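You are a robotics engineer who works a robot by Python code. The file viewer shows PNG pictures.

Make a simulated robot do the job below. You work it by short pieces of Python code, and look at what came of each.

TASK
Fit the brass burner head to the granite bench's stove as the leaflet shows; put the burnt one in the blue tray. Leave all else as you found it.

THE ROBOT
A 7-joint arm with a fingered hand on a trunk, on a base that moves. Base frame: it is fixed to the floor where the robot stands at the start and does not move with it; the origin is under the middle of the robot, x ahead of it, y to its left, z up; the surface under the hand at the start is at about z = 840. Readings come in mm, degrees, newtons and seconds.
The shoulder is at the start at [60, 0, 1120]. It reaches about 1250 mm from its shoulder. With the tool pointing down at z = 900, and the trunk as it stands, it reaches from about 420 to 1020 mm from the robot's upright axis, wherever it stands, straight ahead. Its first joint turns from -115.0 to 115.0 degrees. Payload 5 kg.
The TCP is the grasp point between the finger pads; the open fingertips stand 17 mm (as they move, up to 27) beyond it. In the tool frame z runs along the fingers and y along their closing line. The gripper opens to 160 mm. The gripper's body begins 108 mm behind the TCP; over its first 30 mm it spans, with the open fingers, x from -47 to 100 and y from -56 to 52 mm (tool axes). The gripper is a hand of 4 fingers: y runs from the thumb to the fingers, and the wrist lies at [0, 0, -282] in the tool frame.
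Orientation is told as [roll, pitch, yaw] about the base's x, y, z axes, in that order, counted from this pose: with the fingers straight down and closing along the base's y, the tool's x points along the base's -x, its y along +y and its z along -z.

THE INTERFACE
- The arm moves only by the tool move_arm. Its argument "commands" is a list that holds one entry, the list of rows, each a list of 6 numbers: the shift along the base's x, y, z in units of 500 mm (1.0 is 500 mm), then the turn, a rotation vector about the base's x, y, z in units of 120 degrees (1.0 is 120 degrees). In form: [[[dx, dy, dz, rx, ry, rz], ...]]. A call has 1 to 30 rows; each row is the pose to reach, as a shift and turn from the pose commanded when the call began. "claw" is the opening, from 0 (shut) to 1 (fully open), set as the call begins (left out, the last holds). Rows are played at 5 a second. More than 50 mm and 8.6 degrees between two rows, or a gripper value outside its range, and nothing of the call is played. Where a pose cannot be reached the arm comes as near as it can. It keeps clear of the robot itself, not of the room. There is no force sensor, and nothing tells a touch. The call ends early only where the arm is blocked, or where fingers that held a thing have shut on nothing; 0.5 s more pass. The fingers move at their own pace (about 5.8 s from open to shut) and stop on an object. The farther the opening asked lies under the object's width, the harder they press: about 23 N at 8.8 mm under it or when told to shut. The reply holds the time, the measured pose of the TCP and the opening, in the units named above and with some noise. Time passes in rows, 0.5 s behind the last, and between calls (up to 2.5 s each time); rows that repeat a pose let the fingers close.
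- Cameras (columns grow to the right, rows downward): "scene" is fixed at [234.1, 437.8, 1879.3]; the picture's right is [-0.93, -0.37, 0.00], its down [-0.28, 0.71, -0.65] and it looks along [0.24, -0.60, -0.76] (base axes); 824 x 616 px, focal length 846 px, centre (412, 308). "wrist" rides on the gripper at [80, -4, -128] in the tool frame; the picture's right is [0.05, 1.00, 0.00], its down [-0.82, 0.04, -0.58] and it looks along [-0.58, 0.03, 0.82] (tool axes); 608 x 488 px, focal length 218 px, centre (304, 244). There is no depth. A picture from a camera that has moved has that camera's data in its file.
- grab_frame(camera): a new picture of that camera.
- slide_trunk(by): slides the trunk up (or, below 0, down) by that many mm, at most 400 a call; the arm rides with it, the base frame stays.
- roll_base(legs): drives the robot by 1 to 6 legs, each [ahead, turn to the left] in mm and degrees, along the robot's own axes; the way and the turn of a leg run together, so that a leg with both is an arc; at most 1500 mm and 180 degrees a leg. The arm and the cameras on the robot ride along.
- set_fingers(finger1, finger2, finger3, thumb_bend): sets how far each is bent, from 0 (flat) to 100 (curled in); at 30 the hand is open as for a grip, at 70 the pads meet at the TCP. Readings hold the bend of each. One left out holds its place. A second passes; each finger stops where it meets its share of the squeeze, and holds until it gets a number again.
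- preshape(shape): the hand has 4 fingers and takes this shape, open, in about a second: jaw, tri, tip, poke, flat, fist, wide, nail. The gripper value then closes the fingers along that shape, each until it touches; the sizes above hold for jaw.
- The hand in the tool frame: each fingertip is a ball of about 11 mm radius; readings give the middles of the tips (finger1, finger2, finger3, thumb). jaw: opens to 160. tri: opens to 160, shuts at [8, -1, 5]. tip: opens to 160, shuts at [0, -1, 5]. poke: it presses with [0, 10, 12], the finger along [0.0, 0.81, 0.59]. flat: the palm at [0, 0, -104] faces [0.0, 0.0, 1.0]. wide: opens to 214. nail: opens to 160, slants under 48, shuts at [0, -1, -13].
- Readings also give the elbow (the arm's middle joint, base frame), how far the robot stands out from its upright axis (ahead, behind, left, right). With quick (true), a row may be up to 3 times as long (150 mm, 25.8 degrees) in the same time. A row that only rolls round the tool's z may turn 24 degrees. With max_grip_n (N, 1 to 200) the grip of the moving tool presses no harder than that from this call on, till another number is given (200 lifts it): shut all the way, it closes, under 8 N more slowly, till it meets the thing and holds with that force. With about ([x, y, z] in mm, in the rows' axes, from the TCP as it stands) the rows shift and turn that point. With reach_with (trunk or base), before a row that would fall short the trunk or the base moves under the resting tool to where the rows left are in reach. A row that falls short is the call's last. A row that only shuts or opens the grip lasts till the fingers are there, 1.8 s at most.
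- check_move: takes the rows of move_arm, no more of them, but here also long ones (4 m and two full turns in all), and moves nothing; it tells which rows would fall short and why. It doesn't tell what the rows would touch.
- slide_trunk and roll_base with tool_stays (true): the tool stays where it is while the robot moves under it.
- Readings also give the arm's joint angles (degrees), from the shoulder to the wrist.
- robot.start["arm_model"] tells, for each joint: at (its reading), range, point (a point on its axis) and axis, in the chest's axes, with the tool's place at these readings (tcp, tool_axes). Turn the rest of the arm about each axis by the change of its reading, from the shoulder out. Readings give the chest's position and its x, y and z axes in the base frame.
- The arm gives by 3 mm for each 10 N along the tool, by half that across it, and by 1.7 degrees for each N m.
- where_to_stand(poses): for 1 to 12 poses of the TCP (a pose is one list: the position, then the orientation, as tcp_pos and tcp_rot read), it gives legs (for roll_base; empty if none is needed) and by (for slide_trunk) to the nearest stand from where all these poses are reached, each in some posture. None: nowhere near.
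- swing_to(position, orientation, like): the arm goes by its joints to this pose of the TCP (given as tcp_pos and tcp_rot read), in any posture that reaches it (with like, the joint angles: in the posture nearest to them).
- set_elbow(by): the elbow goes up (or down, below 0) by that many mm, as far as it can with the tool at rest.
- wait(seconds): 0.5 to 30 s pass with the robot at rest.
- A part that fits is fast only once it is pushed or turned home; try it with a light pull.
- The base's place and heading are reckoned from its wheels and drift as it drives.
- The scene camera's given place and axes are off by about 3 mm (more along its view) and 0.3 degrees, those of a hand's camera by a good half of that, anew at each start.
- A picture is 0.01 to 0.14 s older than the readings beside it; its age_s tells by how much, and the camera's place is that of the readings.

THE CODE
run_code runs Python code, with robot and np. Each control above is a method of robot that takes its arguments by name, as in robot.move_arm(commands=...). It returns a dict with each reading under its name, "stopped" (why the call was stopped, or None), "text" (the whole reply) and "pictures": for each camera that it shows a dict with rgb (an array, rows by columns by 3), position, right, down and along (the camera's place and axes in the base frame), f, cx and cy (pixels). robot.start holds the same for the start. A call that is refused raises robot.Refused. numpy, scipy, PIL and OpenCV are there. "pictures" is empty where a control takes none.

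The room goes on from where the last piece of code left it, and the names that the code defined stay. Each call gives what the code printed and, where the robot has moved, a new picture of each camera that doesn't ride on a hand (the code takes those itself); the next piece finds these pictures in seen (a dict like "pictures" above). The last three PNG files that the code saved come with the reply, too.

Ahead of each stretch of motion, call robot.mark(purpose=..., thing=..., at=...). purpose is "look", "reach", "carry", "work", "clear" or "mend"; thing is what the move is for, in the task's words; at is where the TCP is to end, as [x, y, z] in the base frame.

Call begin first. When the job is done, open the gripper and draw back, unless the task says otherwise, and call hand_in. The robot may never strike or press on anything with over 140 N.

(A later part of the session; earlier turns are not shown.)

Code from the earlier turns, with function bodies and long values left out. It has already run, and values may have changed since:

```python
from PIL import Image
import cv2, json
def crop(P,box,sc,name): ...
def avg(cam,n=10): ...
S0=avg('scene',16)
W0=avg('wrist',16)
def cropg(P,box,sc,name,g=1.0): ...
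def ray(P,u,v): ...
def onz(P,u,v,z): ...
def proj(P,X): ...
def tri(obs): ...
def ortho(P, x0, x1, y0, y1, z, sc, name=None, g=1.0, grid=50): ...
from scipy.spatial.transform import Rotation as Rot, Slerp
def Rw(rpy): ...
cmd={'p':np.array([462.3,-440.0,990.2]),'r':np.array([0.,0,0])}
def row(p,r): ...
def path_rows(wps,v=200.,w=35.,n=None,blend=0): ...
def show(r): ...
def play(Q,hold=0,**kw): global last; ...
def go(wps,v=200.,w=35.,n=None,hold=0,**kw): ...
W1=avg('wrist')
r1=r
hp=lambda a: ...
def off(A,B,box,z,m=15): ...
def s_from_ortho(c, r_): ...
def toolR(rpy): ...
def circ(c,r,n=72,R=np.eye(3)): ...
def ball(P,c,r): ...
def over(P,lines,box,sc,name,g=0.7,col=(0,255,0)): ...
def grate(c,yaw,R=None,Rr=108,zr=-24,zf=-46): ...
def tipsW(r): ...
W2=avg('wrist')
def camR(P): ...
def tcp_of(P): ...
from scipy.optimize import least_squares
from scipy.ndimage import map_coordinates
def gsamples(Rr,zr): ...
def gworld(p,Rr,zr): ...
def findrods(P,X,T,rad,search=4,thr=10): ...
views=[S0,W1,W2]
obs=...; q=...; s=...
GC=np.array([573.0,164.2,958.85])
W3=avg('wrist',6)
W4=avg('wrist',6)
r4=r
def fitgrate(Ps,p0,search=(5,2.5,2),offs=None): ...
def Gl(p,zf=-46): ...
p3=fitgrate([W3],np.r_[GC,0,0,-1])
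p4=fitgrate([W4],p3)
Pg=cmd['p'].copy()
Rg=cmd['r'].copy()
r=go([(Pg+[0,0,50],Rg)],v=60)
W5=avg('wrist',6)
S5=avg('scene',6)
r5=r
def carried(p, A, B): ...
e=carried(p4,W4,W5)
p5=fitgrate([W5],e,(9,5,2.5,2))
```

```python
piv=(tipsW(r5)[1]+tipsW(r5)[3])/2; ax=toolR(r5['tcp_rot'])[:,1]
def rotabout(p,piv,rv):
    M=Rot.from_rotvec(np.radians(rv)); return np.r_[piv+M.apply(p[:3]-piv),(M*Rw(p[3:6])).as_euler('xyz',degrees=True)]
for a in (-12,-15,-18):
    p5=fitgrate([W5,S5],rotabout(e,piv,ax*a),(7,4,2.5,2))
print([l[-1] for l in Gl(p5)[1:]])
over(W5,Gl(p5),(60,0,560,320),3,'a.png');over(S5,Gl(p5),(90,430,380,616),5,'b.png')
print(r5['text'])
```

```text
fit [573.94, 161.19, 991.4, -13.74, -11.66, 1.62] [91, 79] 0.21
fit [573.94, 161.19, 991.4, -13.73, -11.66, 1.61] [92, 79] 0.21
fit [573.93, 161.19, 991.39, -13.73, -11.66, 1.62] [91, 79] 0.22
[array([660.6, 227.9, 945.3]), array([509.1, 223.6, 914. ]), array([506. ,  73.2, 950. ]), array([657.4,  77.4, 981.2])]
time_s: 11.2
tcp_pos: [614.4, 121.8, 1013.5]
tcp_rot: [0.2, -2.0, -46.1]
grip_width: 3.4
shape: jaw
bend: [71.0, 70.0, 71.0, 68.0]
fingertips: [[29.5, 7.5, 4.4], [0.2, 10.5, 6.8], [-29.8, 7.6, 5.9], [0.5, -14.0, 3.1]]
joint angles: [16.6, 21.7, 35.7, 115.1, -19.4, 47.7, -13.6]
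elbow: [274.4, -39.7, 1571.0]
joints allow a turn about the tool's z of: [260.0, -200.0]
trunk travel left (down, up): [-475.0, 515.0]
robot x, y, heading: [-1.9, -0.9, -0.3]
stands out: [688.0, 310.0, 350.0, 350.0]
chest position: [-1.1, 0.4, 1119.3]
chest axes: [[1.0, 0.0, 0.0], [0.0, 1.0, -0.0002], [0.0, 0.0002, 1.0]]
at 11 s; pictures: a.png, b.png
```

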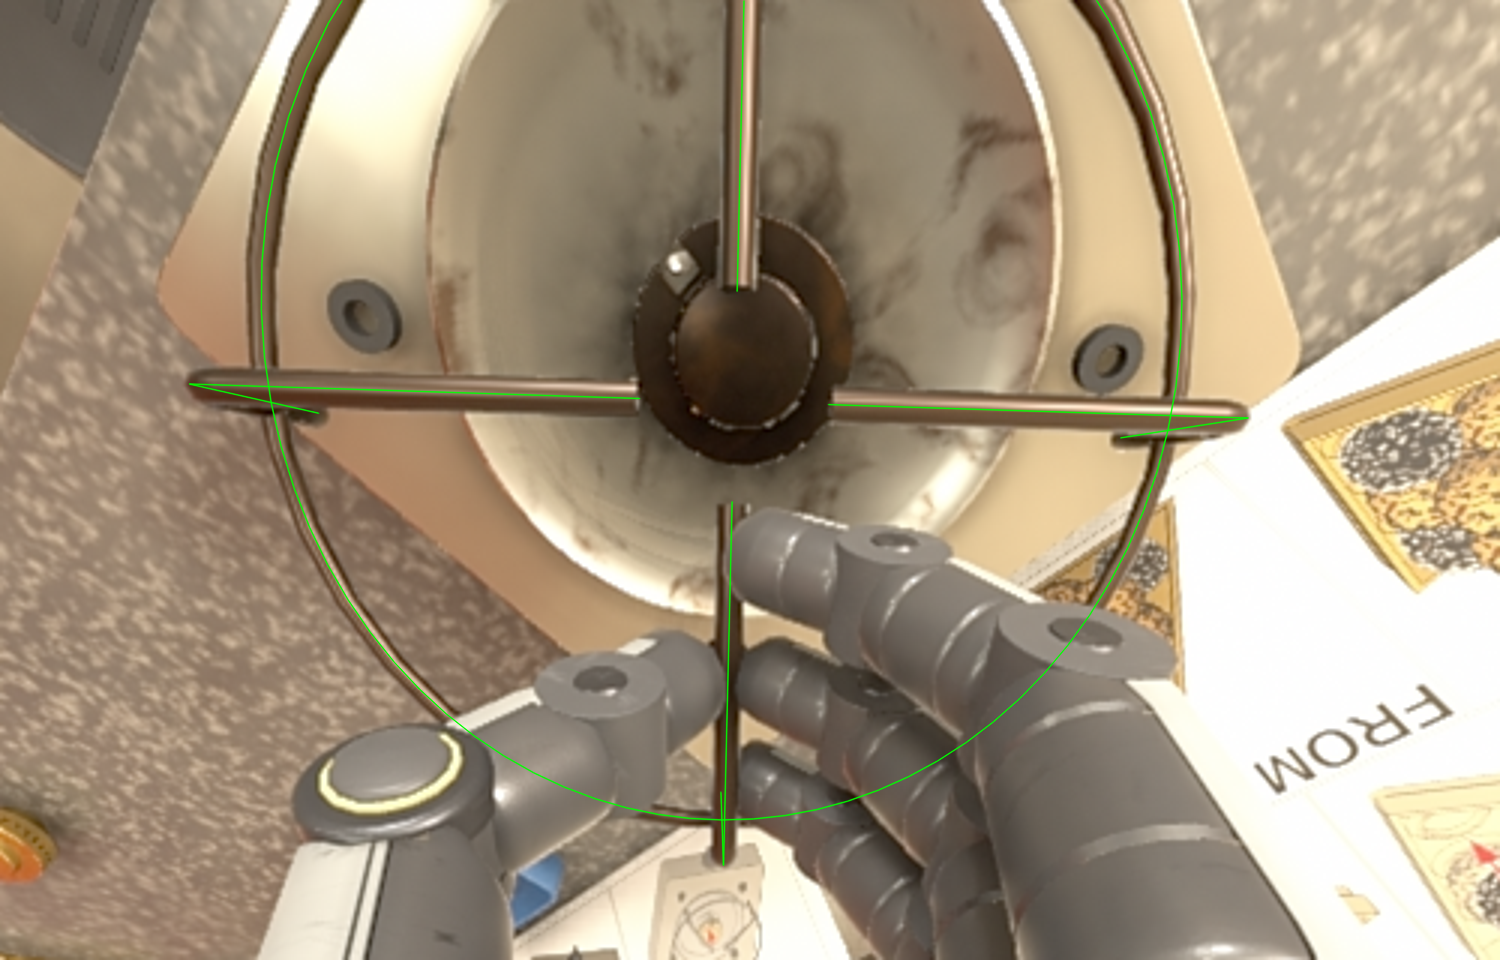

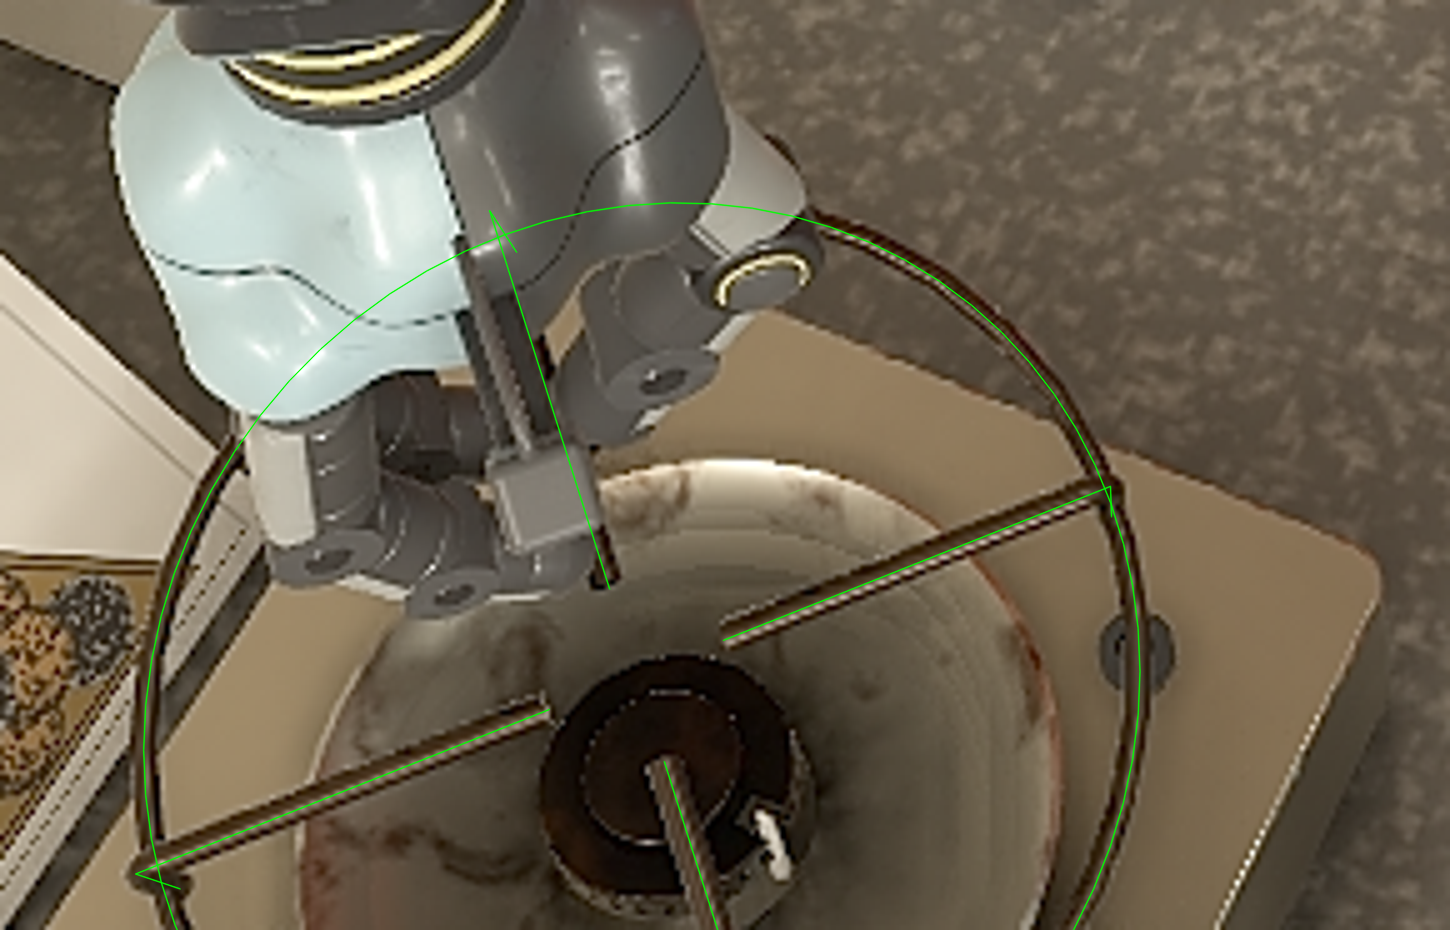

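```python
def ontool(P,r,u,v,x):
    R=toolR(r['tcp_rot']); o=R.T@(P['position']-r['tcp_pos']); d=R.T@ray(P,u,v); return o+d*(x-o[0])/d[0]
for nm,u,v,x in (('f1 dip',937,383,41),('f1 pip',998,455,43),('th ip',313,448,13),('th mp',293,532,17)): print('160',nm,ontool(W0,robot.start,u/2,v/2,x))
for nm,u,v,x in (('f1 dip',1006,459,41),('f1 pip',1170,548,43),('th ip',566,567,13),('th mp',385,657,17)): print('49',nm,ontool(W1,r1,u/2.5,v/2.5,x))
# sockets
w5=lambda u,v:(W5,60+u/3,v/3); s5=lambda u,v:(S5,90+u/5,430+v/5)
print(tri([w5(360,317),s5(1137,652)]))
for z in (914,916,918,920):
    a=onz(*w5(360,317),z);b=onz(*w5(1111,359),z);print(z,a,b,np.linalg.norm(a-b)/2,(a+b)/2)
ims=[ortho(P,440,710,30,300,918,2.8,None,0.7) for P in (S0,S5,W2,W5)]
Image.fromarray(np.vstack([np.hstack(ims[:2]),np.hstack(ims[2:])])).save('a.png')
cropg(S0,(420,130,580,300),6,'b.png',0.8)
```

```text
160 f1 dip [ 41.   82.4 -20.4]
160 f1 pip [ 43.   66.9 -61.5]
160 th ip [ 13.  -86.6 -20.6]
160 th mp [ 17.  -67.8 -60.5]
49 f1 dip [ 41.   51.3 -13.5]
49 f1 pip [ 43.   60.  -56.5]
49 th ip [ 13.  -46.2 -20.8]
49 th mp [ 17.  -65.2 -58.9]
(array([494.4,  89.1, 918.9]), [array([ 0.2, -0.3]), array([ 0.1, -0.4])])
914 [493.   86.7 914. ] [653.9 243.  914. ] 112.12007221921938 [573.5 164.9 914. ]
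916 [493.6  87.6 916. ] [653.  242.4 916. ] 111.1300495064669 [573.3 165.  916. ]
918 [494.1  88.4 918. ] [652.1 241.9 918. ] 110.1400267937144 [573.1 165.1 918. ]
920 [494.6  89.2 920. ] [651.2 241.3 920. ] 109.15000408096193 [572.9 165.2 920. ]
at 11 s; pictures: a.png, b.png
```

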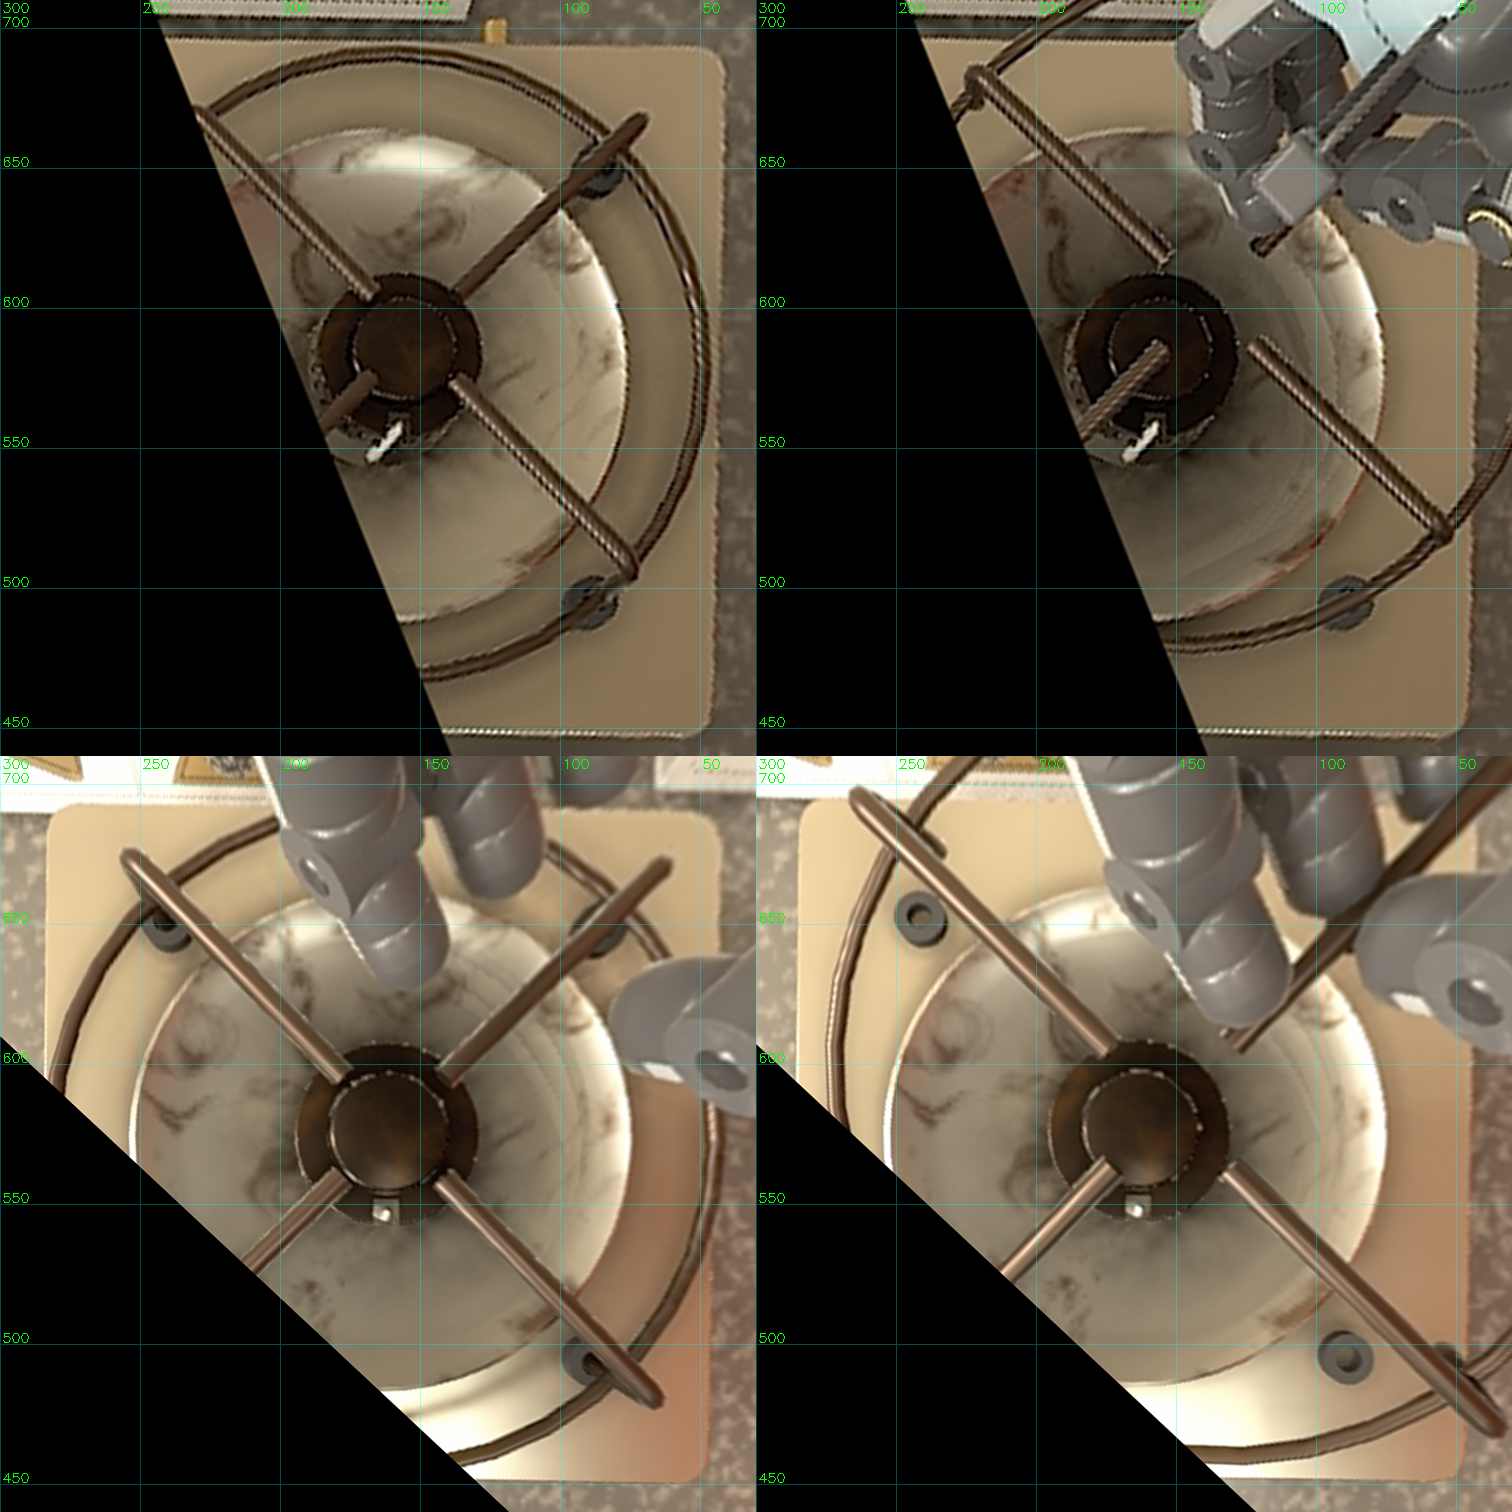

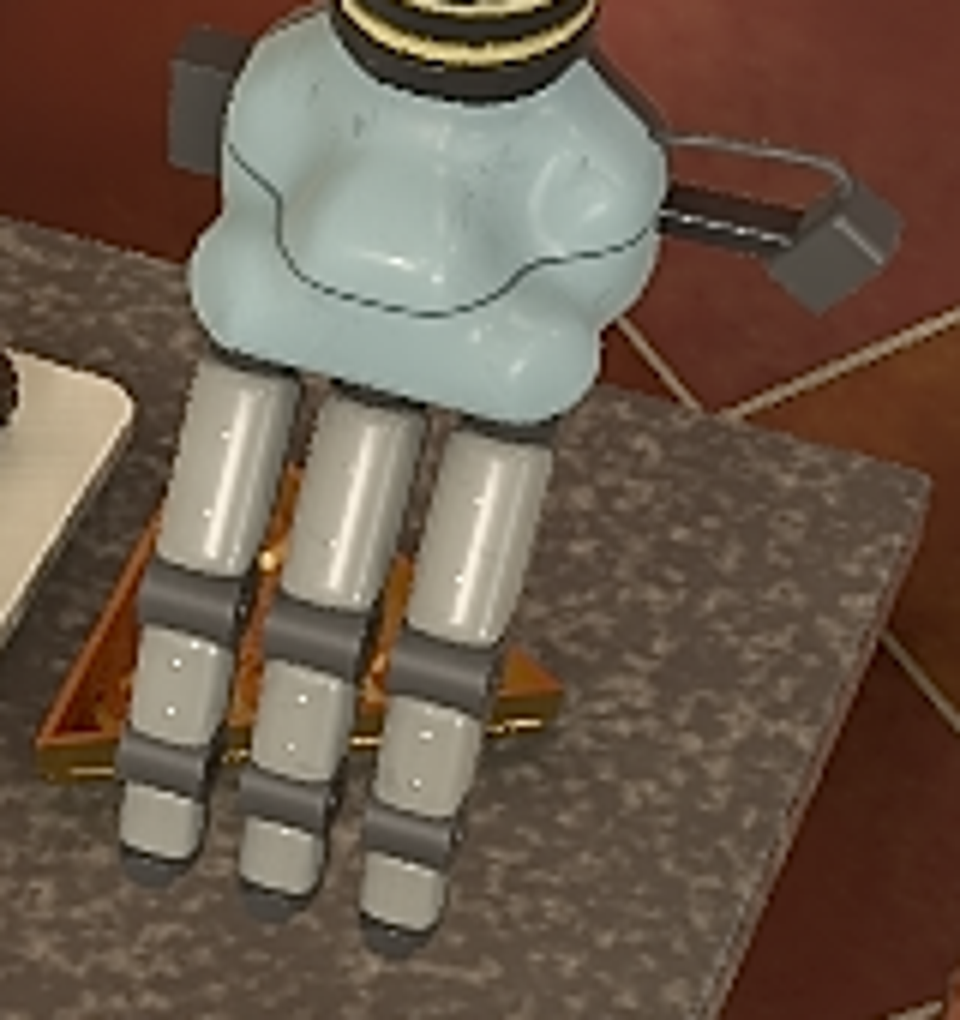

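```python
print('stove shift',off(S0,S5,(440,480,35,75),915,5),'pan',off(S0,S5,(600,640,80,105),921,5))
SC=np.array([573.0,165.1]); ux=np.array([np.cos(np.radians(134)),np.sin(np.radians(134)),0]); uy=np.array([np.cos(np.radians(44)),np.sin(np.radians(44)),0])
F=Gl(p5,-44)[2][-1]; d=piv-F; hx=-d@ux; hz=d[2]; L=np.hypot(hx,hz); a0=np.arctan2(hz,hx); a1=np.arcsin((hz-50.5)/L)
print(F,L,np.degrees([a0,a1]))
Q=[]
for s_ in (0.06,0.18,0.34,0.52,0.7,0.85,0.95,1.0):
    a=a0+(a1-a0)*s_; Q.append(np.r_[cmd['p']-ux*(L*np.cos(a)-hx)+ux*5*min(1,s_*1.3)+[0,0,L*np.sin(a)-hz],cmd['r']])
print(Q[-1])
robot.mark(purpose='mend',thing='pan support, set down level after it tilted in the grip',at=[float(x) for x in Q[-1][:3]])
r=play(np.array(Q)); r6=r
W6=avg('wrist',6); S6=avg('scene',6)
p6=fitgrate([W6,S6],carried(p4,W4,W6),(7,4,2.5,2))
print([l[-1] for l in Gl(p6,-44)[1:]])
over(W6,Gl(p6,-44),(60,0,560,320),3,'a.png')
```

```text
stove shift (0.99, array([-0.,  0.], dtype=float32)) pan (0.92, array([-0.5,  0.4], dtype=float32))
[508.7 224.1 915.9] 173.57677593964073 [32.2 14. ]
[626.2 109.3 962.    0.   -2.  -46. ]
{'stopped': None, 'time_s': 13.2, 'tcp_pos': [627.9, 108.9, 963.4], 'tcp_rot': [0.0, -1.7, -46.0], 'grip_width': 3.6, 'bend': [70.0, 70.0, 70.0, 68.0], 'fingertips': [[29.3, 10.3, 6.1], [0.5, 10.1, 6.2], [-30.7, 11.5, 7.5], [0.5, -14.0, 3.1]], 'joint angles': [15.2, 26.6, 32.8, 115.5, -22.9, 43.3, -12.4]}
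fit [583.89, 148.9, 959.36, -0.04, 0.07, 0.5] [82, 75] 0.28
[array([660.5, 226.9, 915.2]), array([505.8, 225.5, 915.4]), array([507.2,  70.8, 915.5]), array([661.9,  72.2, 915.3])]
at 13 s; pictures: scene, a.png
```

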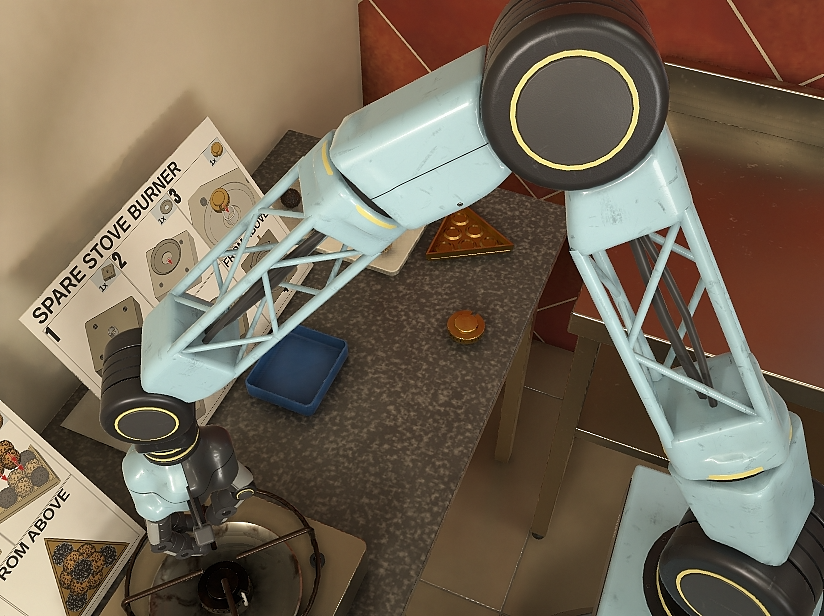

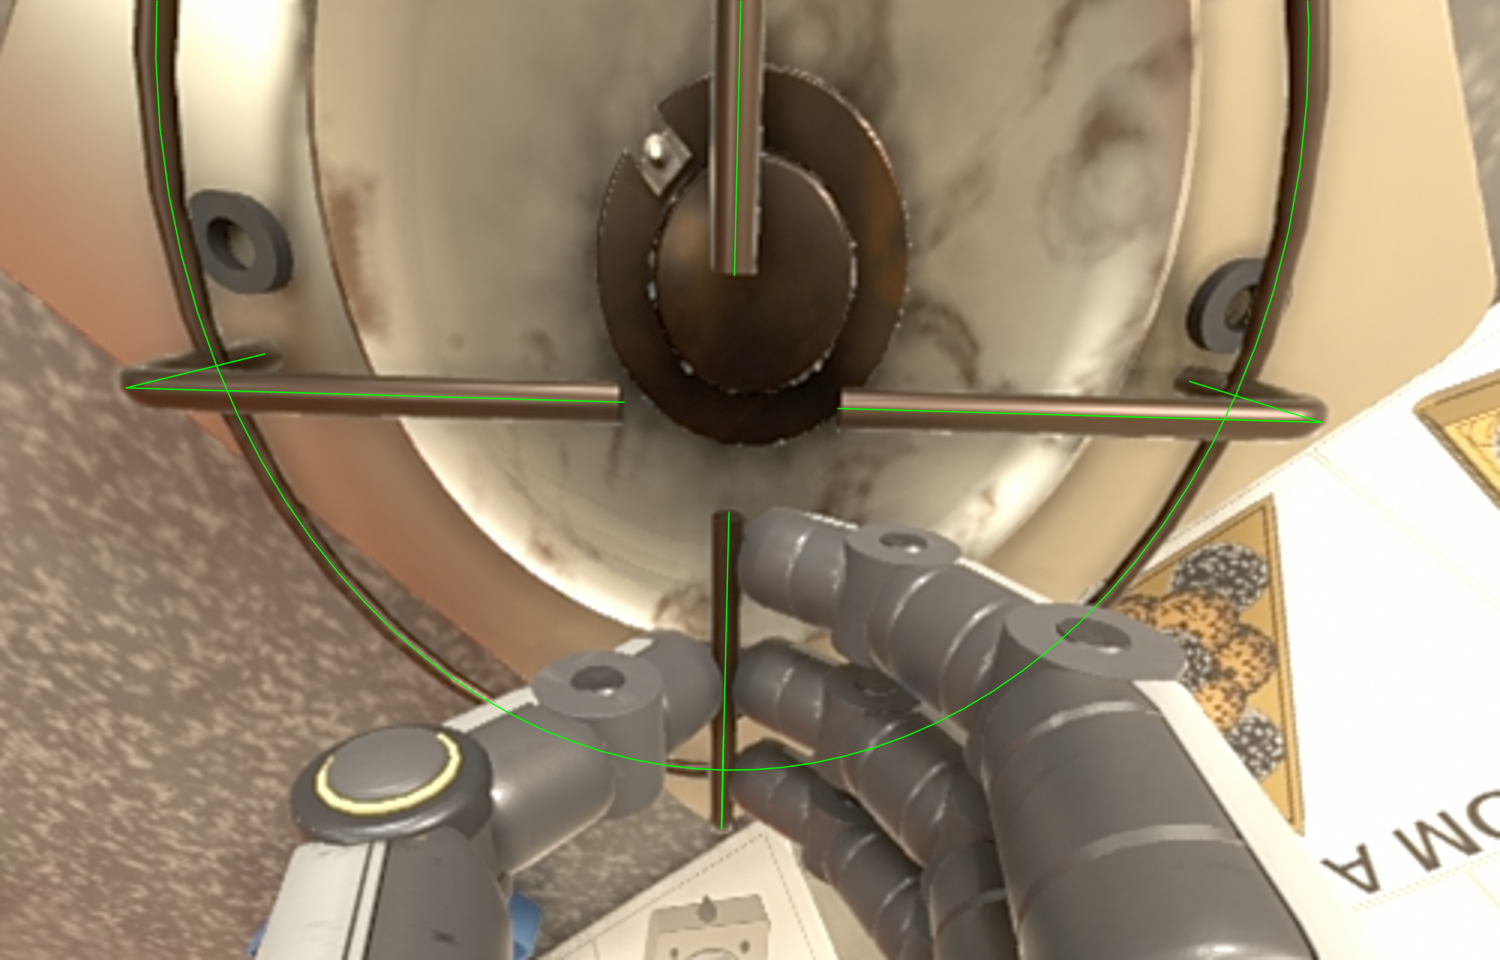

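```python
def head(c,ang,R=np.eye(3),Rr=29.,Rc=18.3,hc=6.,hr=12.,nw=4.2,nd=20.5,low=False):
    R=R@Rot.from_euler('z',ang,degrees=True).as_matrix()
    L=[circ([0,0,0],Rr),circ([0,0,hc],Rc),np.array([[Rr,nw,0],[nd,nw,0],[nd,-nw,0],[Rr,-nw,0]])]
    if low: L.append(circ([0,0,-hr],Rr))
    return [np.array(c)+l@R.T for l in L]
def multi(Ps,lines,c,half,name,size=500,g=0.55,ncol=3,offs=None):
    ims=[]
    for j,P in enumerate(Ps):
        uv=proj(P,c); h=int(half*P['f']/((np.array(c)-P['position'])@P['along']))
        u,v=int(uv[0]),int(uv[1]); o=0 if offs is None else np.array(offs[j])
        im=over(P,[l+o for l in lines],(u-h,v-h,u+h,v+h),size/(2*h),None,g); ims.append(cv2.resize(im,(size,size)))
    while len(ims)%ncol: ims.append(ims[0]*0)
    Image.fromarray(np.vstack([np.hstack(ims[i:i+ncol]) for i in range(0,len(ims),ncol)])).save(name)
HC=np.array([573,165,944.])
multi([S0,S6,W1,W2,W5,W6],head(HC,179),HC,42,'a.png')
BC=np.array([460,-357,863.])
multi([S0,W0,W1],head(BC,262,low=True),BC,48,'b.png',g=.8)
multi([S0,W0,W1],[],BC,48,'c.png',g=.8)
```

```text
at 13 s; pictures: a.png, b.png, c.png
```

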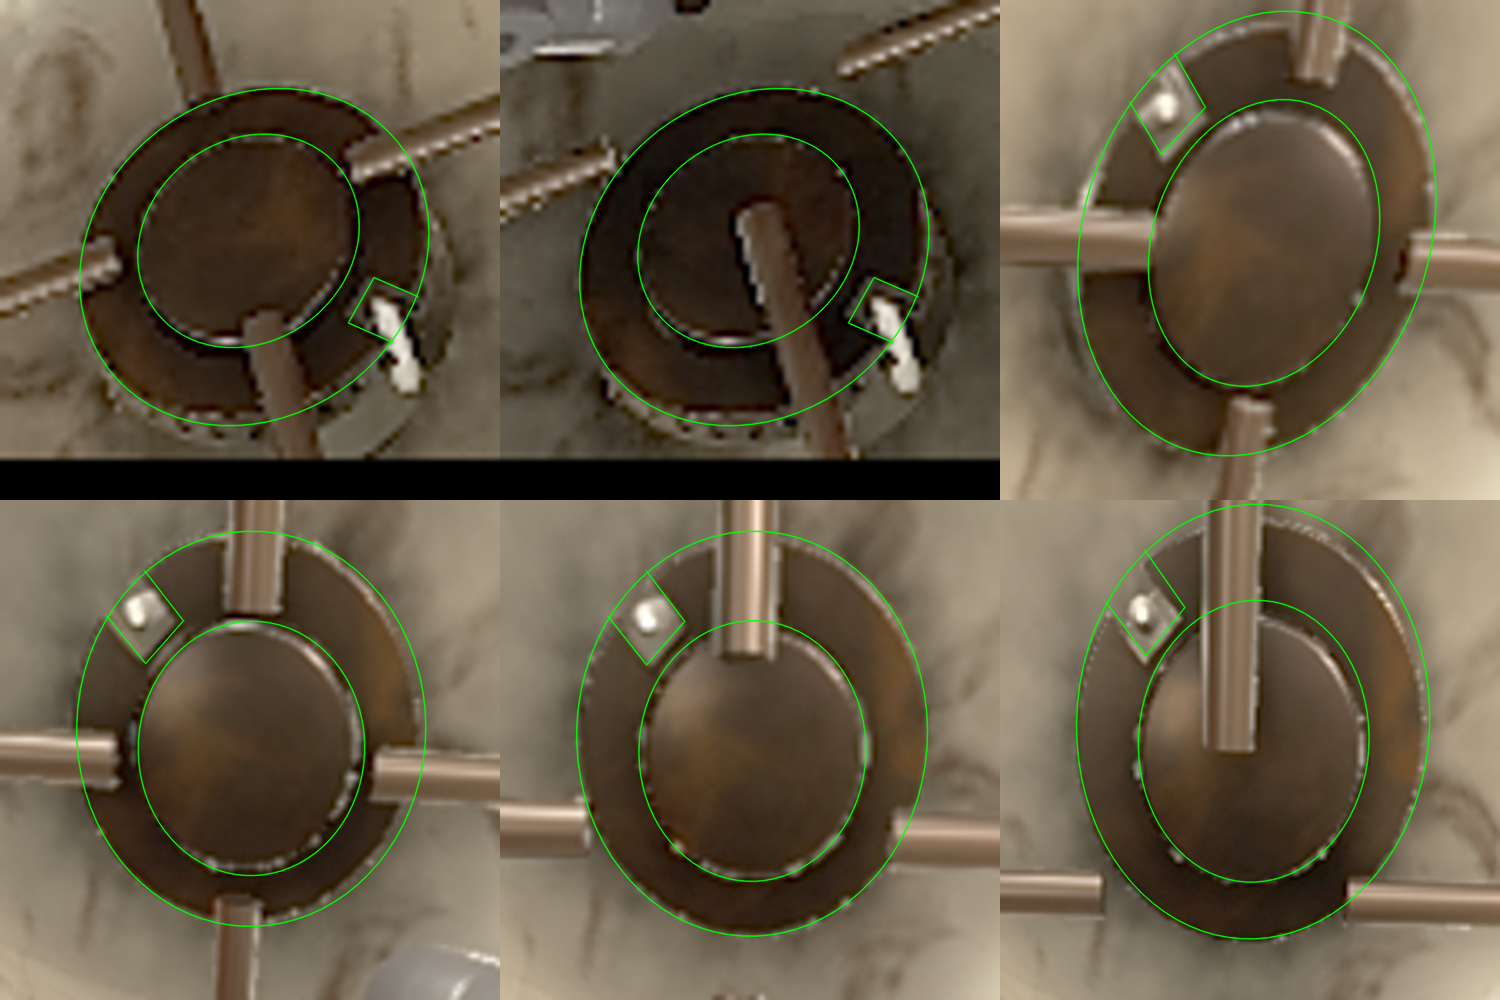

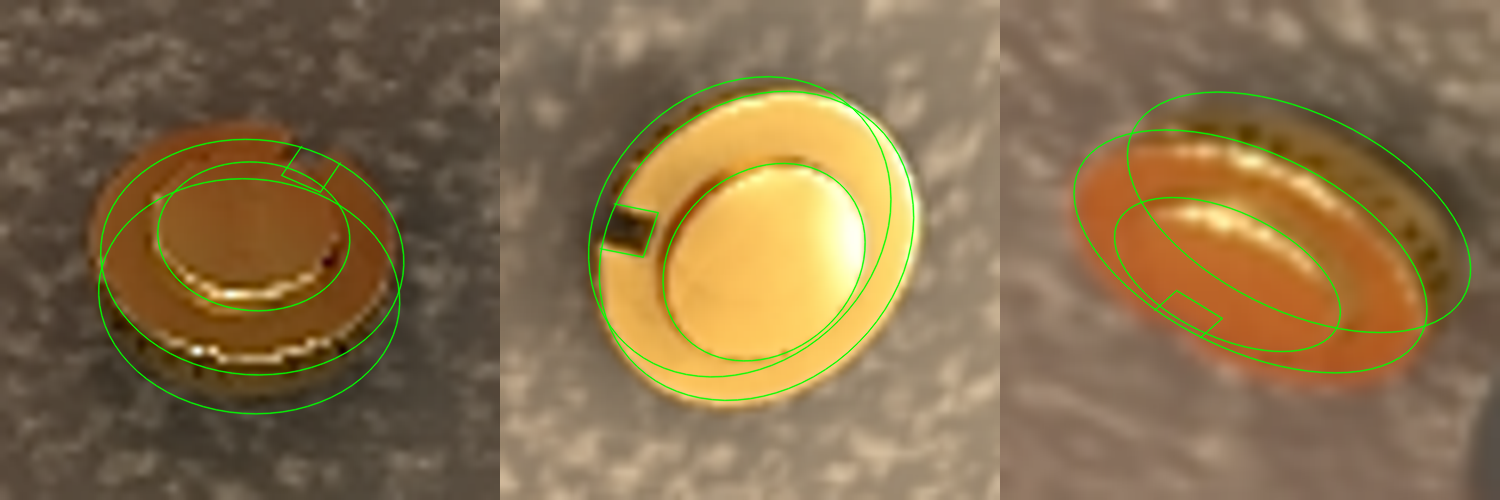

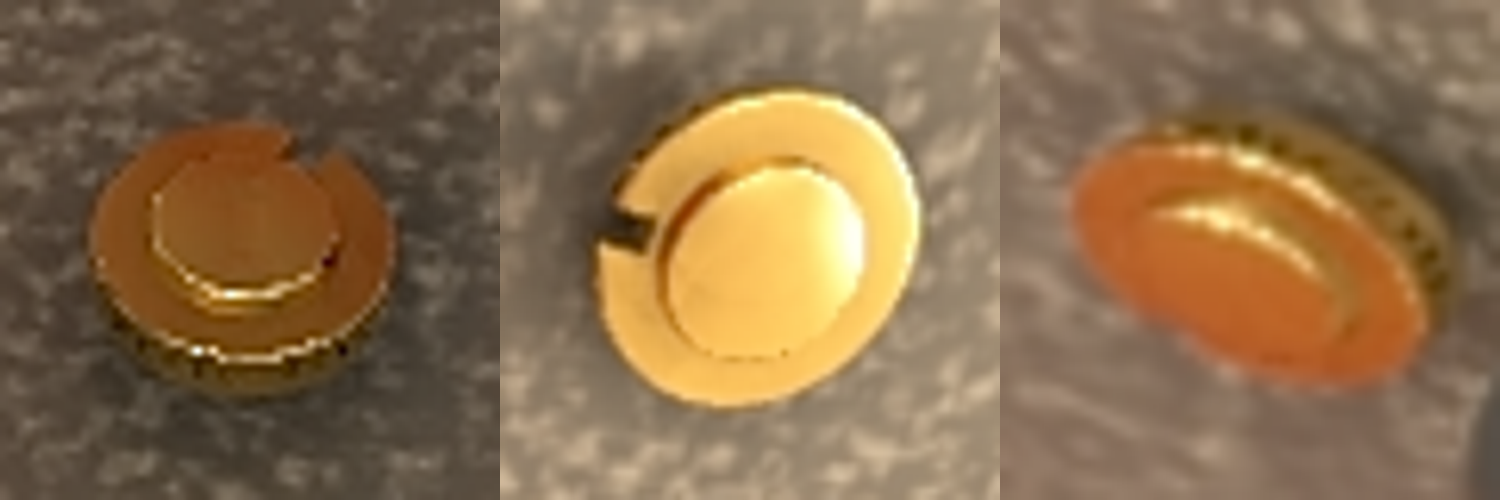

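```python
def gripE(p,yaw,dz=0):
    rpy=np.array([4.,0,yaw]); y=np.array([-np.sin(np.radians(yaw)),np.cos(np.radians(yaw)),0])
    return p[:3]-55.2*y+[0,0,-6.6+dz]-toolR(rpy)@np.array([0,-1.3,5]),rpy
pe,re=gripE(np.r_[584.2,149,959.1],45.5); print(pe,re)
robot.mark(purpose='mend',thing='pan support, gripped anew through its centre',at=[float(x) for x in pe])
c0=np.r_[cmd['p'],cmd['r']]
Q=np.vstack([[c0]*3,path_rows([(cmd['p']+[0,0,28],cmd['r']),(pe+[0,0,38],re)],v=70,w=36)])
print(len(Q),robot.check_move(commands=[[row(q[:3],q[3:]) for q in Q]])['text'])
r=play(Q,claw=0.86)
r=robot.set_fingers(finger1=35.5,finger2=100,finger3=35.5,thumb_bend=35.5); print(r['text']); r7=r
W7=avg('wrist',6); S7=avg('scene',6)
p7=fitgrate([W7],p6); fitgrate([S7],p6)
over(W7,Gl(p7,-44)+[ball(W7,t,11) for t in tipsW(r7)],(0,0,608,488),2.5,'a.png')
```

```text
[622.9 111.  957.6] [ 4.   0.  45.5]
20 every row is in reach
fingertips at the last pose, as now bent (base frame): [[595.0, 97.0, 991.0], [616.0, 118.0, 991.0], [636.0, 140.0, 990.0], [633.0, 101.0, 992.0]]
{'stopped': None, 'time_s': 20.6, 'tcp_pos': [622.8, 111.1, 995.4], 'tcp_rot': [4.0, -0.2, 45.6], 'grip_width': 137.8, 'bend': [36.0, 36.0, 35.0, 36.0], 'fingertips': [[29.5, 79.0, 6.6], [-0.3, 79.6, 6.8], [-30.5, 79.2, 6.7], [0.0, -82.5, 3.5]], 'joint angles': [36.0, 34.5, 59.2, 112.7, -31.9, 54.5, -96.6]}
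time_s: 21.8
tcp_pos: [622.7, 111.0, 995.5]
tcp_rot: [4.1, -0.1, 45.5]
grip_width: 151.6
shape: fingers
bend: [35.0, 55.0, 35.0, 36.0]
fingertips: [[30.1, 81.3, 6.4], [-0.7, 37.7, 9.8], [-30.2, 79.7, 6.9], [-0.5, -83.3, 3.7]]
joint angles: [36.0, 34.5, 59.2, 112.7, -31.9, 54.4, -96.6]
elbow: [322.6, -145.9, 1516.4]
trunk travel left (down, up): [-475.0, 515.0]
robot x, y, heading: [-1.9, -0.9, -0.3]
stands out: [705.0, 310.0, 350.0, 350.0]
chest position: [0.2, -0.1, 1119.6]
chest axes: [[1.0, 0.0, -0.0001], [0.0, 1.0, 0.0], [0.0001, 0.0, 1.0]]
fit [583.74, 149.72, 957.14, -0.08, -0.17, 0.83] [118] 0.24
fit [584.49, 148.86, 957.95, 0.24, -0.24, 0.5] [76] 0.13
at 22 s; pictures: scene, a.png
```

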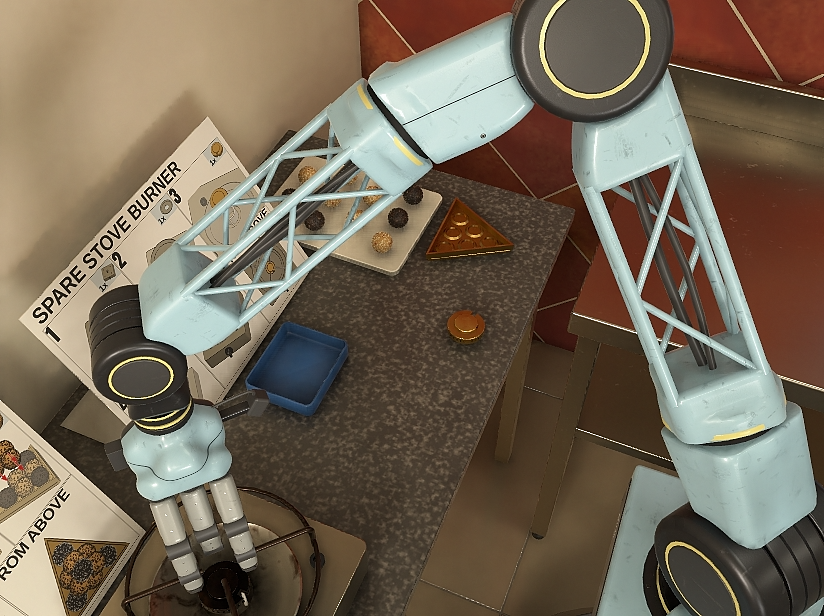

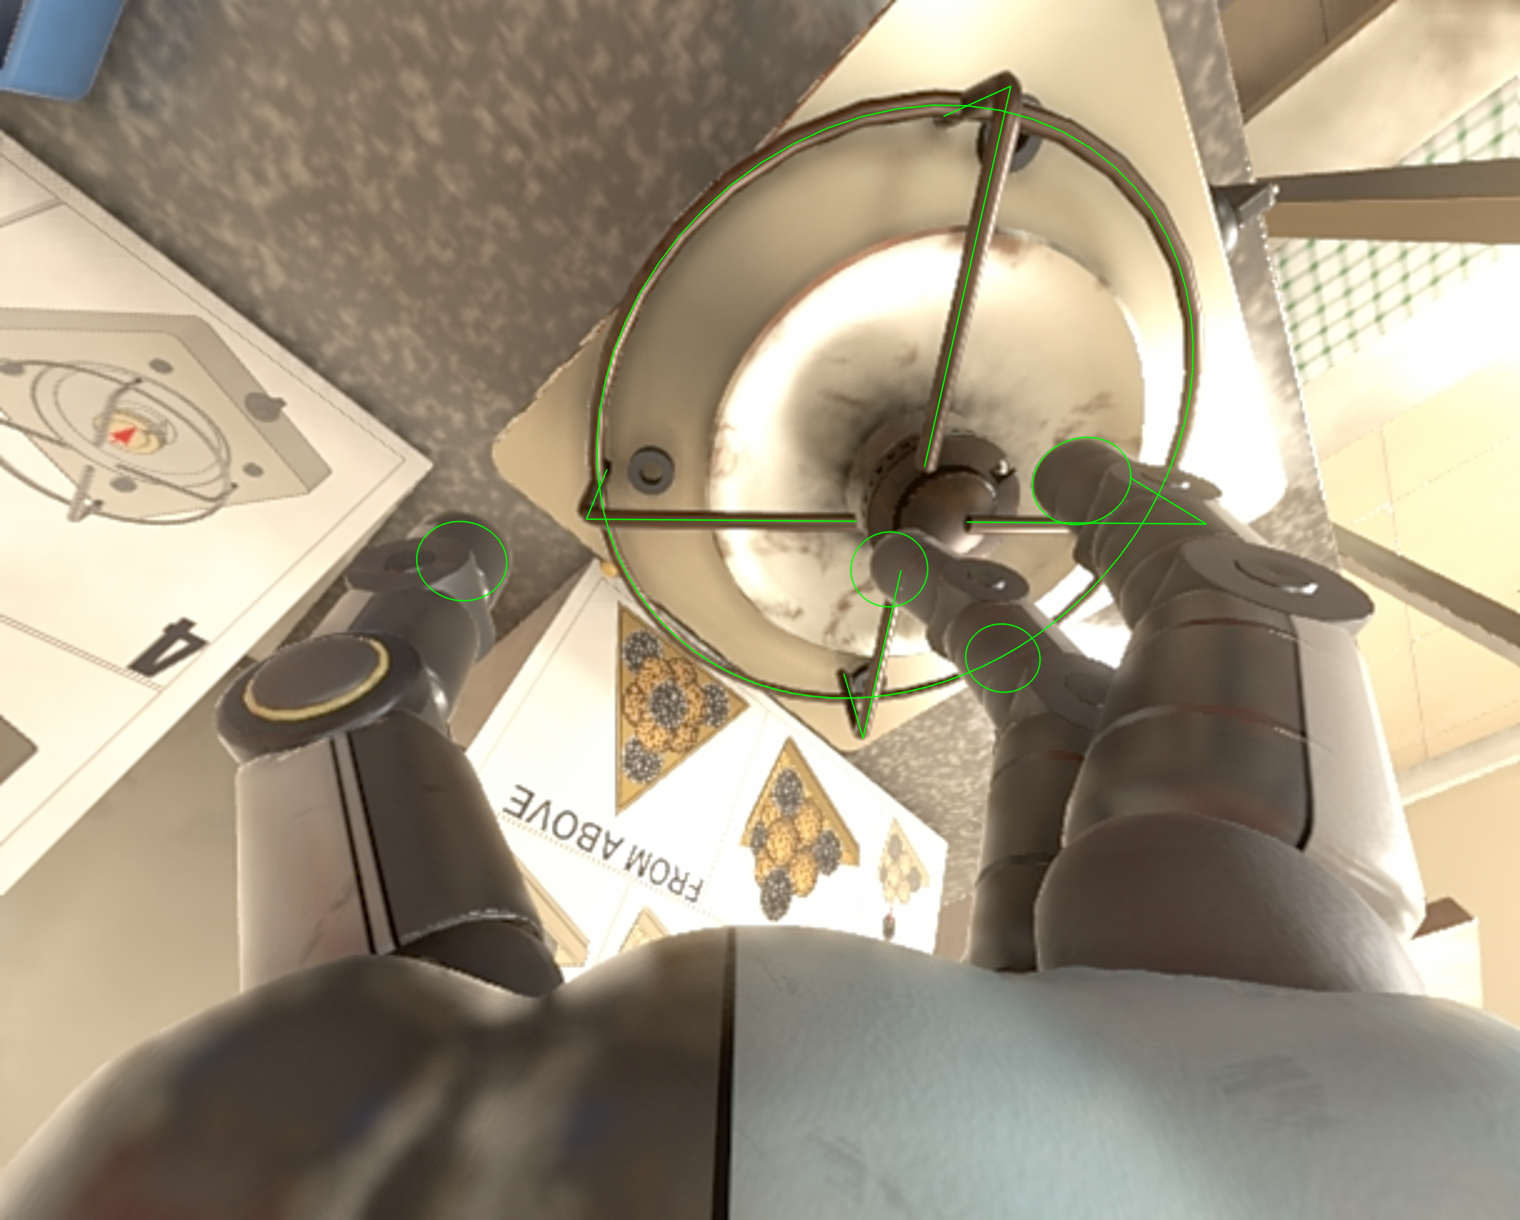

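```python
W7=avg('wrist',6)
p7=fitgrate([W7],p6)
over(W7,Gl(p7,-44),(0,0,608,488),2,'a.png')
```

```text
fit [583.76, 149.72, 957.15, -0.08, -0.16, 0.83] [119] 0.23
at 22 s; pictures: a.png
```

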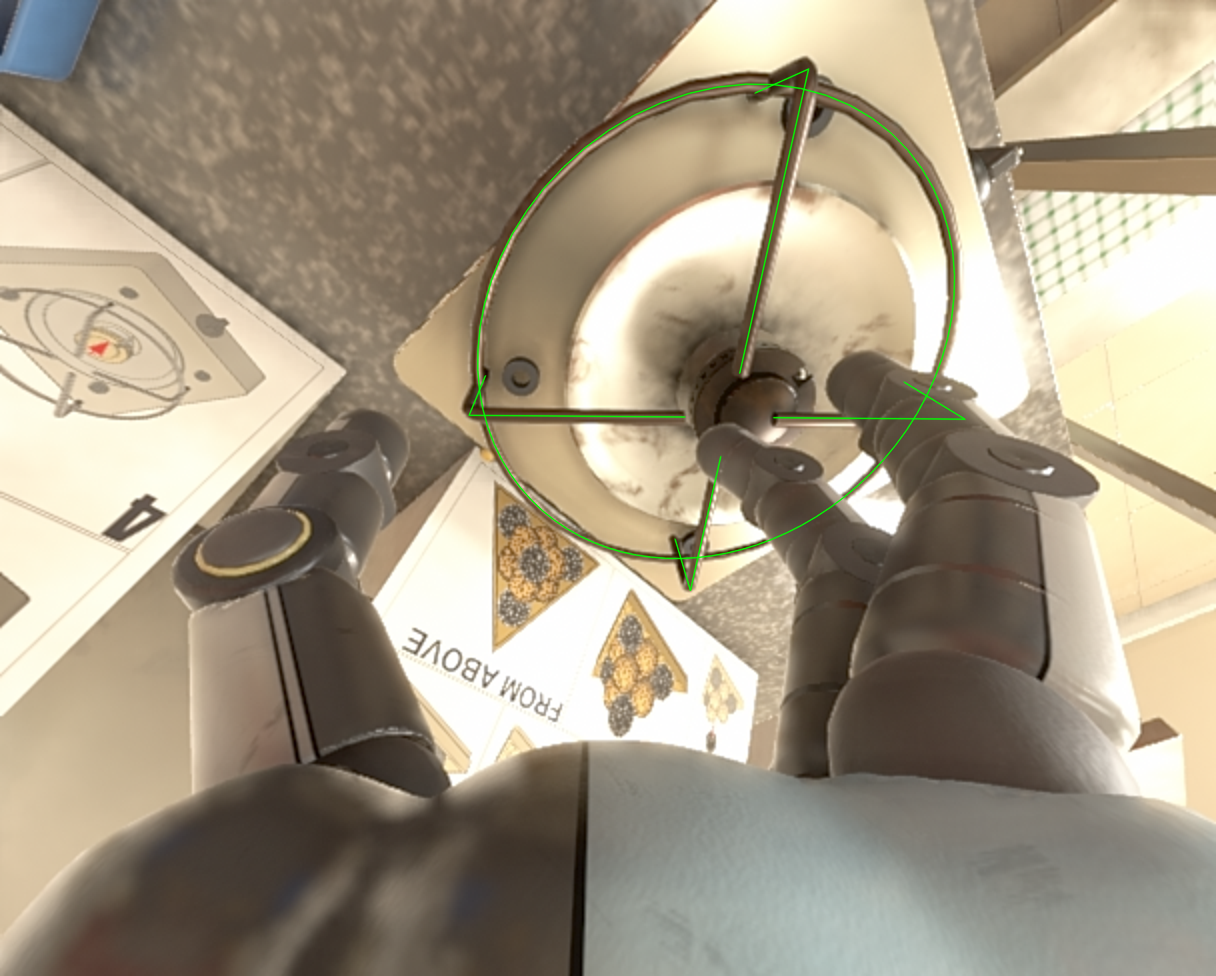

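```python
r=go([(pe+[0,0,28],re)],n=6)
```

```text
{'stopped': None, 'time_s': 23.5, 'tcp_pos': [623.2, 111.1, 985.8], 'tcp_rot': [4.1, -0.1, 45.5], 'grip_width': 156.2, 'bend': [35.0, 85.0, 35.0, 36.0], 'fingertips': [[30.1, 81.3, 6.4], [-0.1, -19.8, -15.9], [-30.2, 79.7, 6.9], [-0.3, -88.1, 3.7]], 'joint angles': [35.4, 35.2, 58.4, 113.0, -32.6, 53.6, -96.1]}
at 23 s; pictures: scene
```

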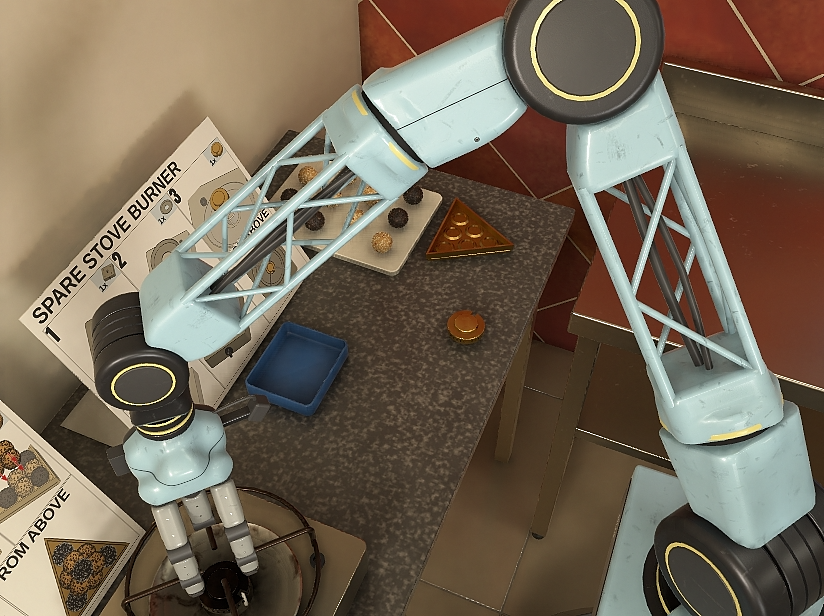

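```python
r=go([(pe+[-0.3,0.3,-1.2],re)],n=5); r8=r
W8=avg('wrist',6); S8=avg('scene',6)
p8=fitgrate([W8],p7)
print(tipsW(r8),(tipsW(r8)-p8[:3])@Rw([0,0,45.6]).as_matrix())
over(W8,Gl(p8,-44)+[ball(W8,t,11) for t in tipsW(r8)],(60,0,608,400),2.7,'a.png')
```

```text
{'stopped': None, 'time_s': 25.0, 'tcp_pos': [621.0, 110.6, 956.4], 'tcp_rot': [4.1, -0.1, 45.5], 'grip_width': 156.7, 'bend': [35.0, 93.0, 35.0, 35.0], 'fingertips': [[30.1, 81.3, 6.4], [0.1, -25.9, -35.8], [-30.2, 79.7, 6.9], [-0.3, -88.1, 3.7]], 'joint angles': [33.7, 37.0, 56.0, 114.1, -34.9, 50.8, -94.6]}
fit [583.84, 149.65, 958.07, -0.14, -0.47, 0.75] [91] 0.27
[[541.7 146.3 955.8]
 [641.1  90.6 990.3]
 [585.1 188.2 955.3]
 [683.7  49.4 946.4]] [[ -31.9   27.7   -2.3]
 [  -2.1  -82.3   32.2]
 [  28.4   26.1   -2.8]
 [  -1.7 -141.5  -11.7]]
at 25 s; pictures: scene, a.png
```

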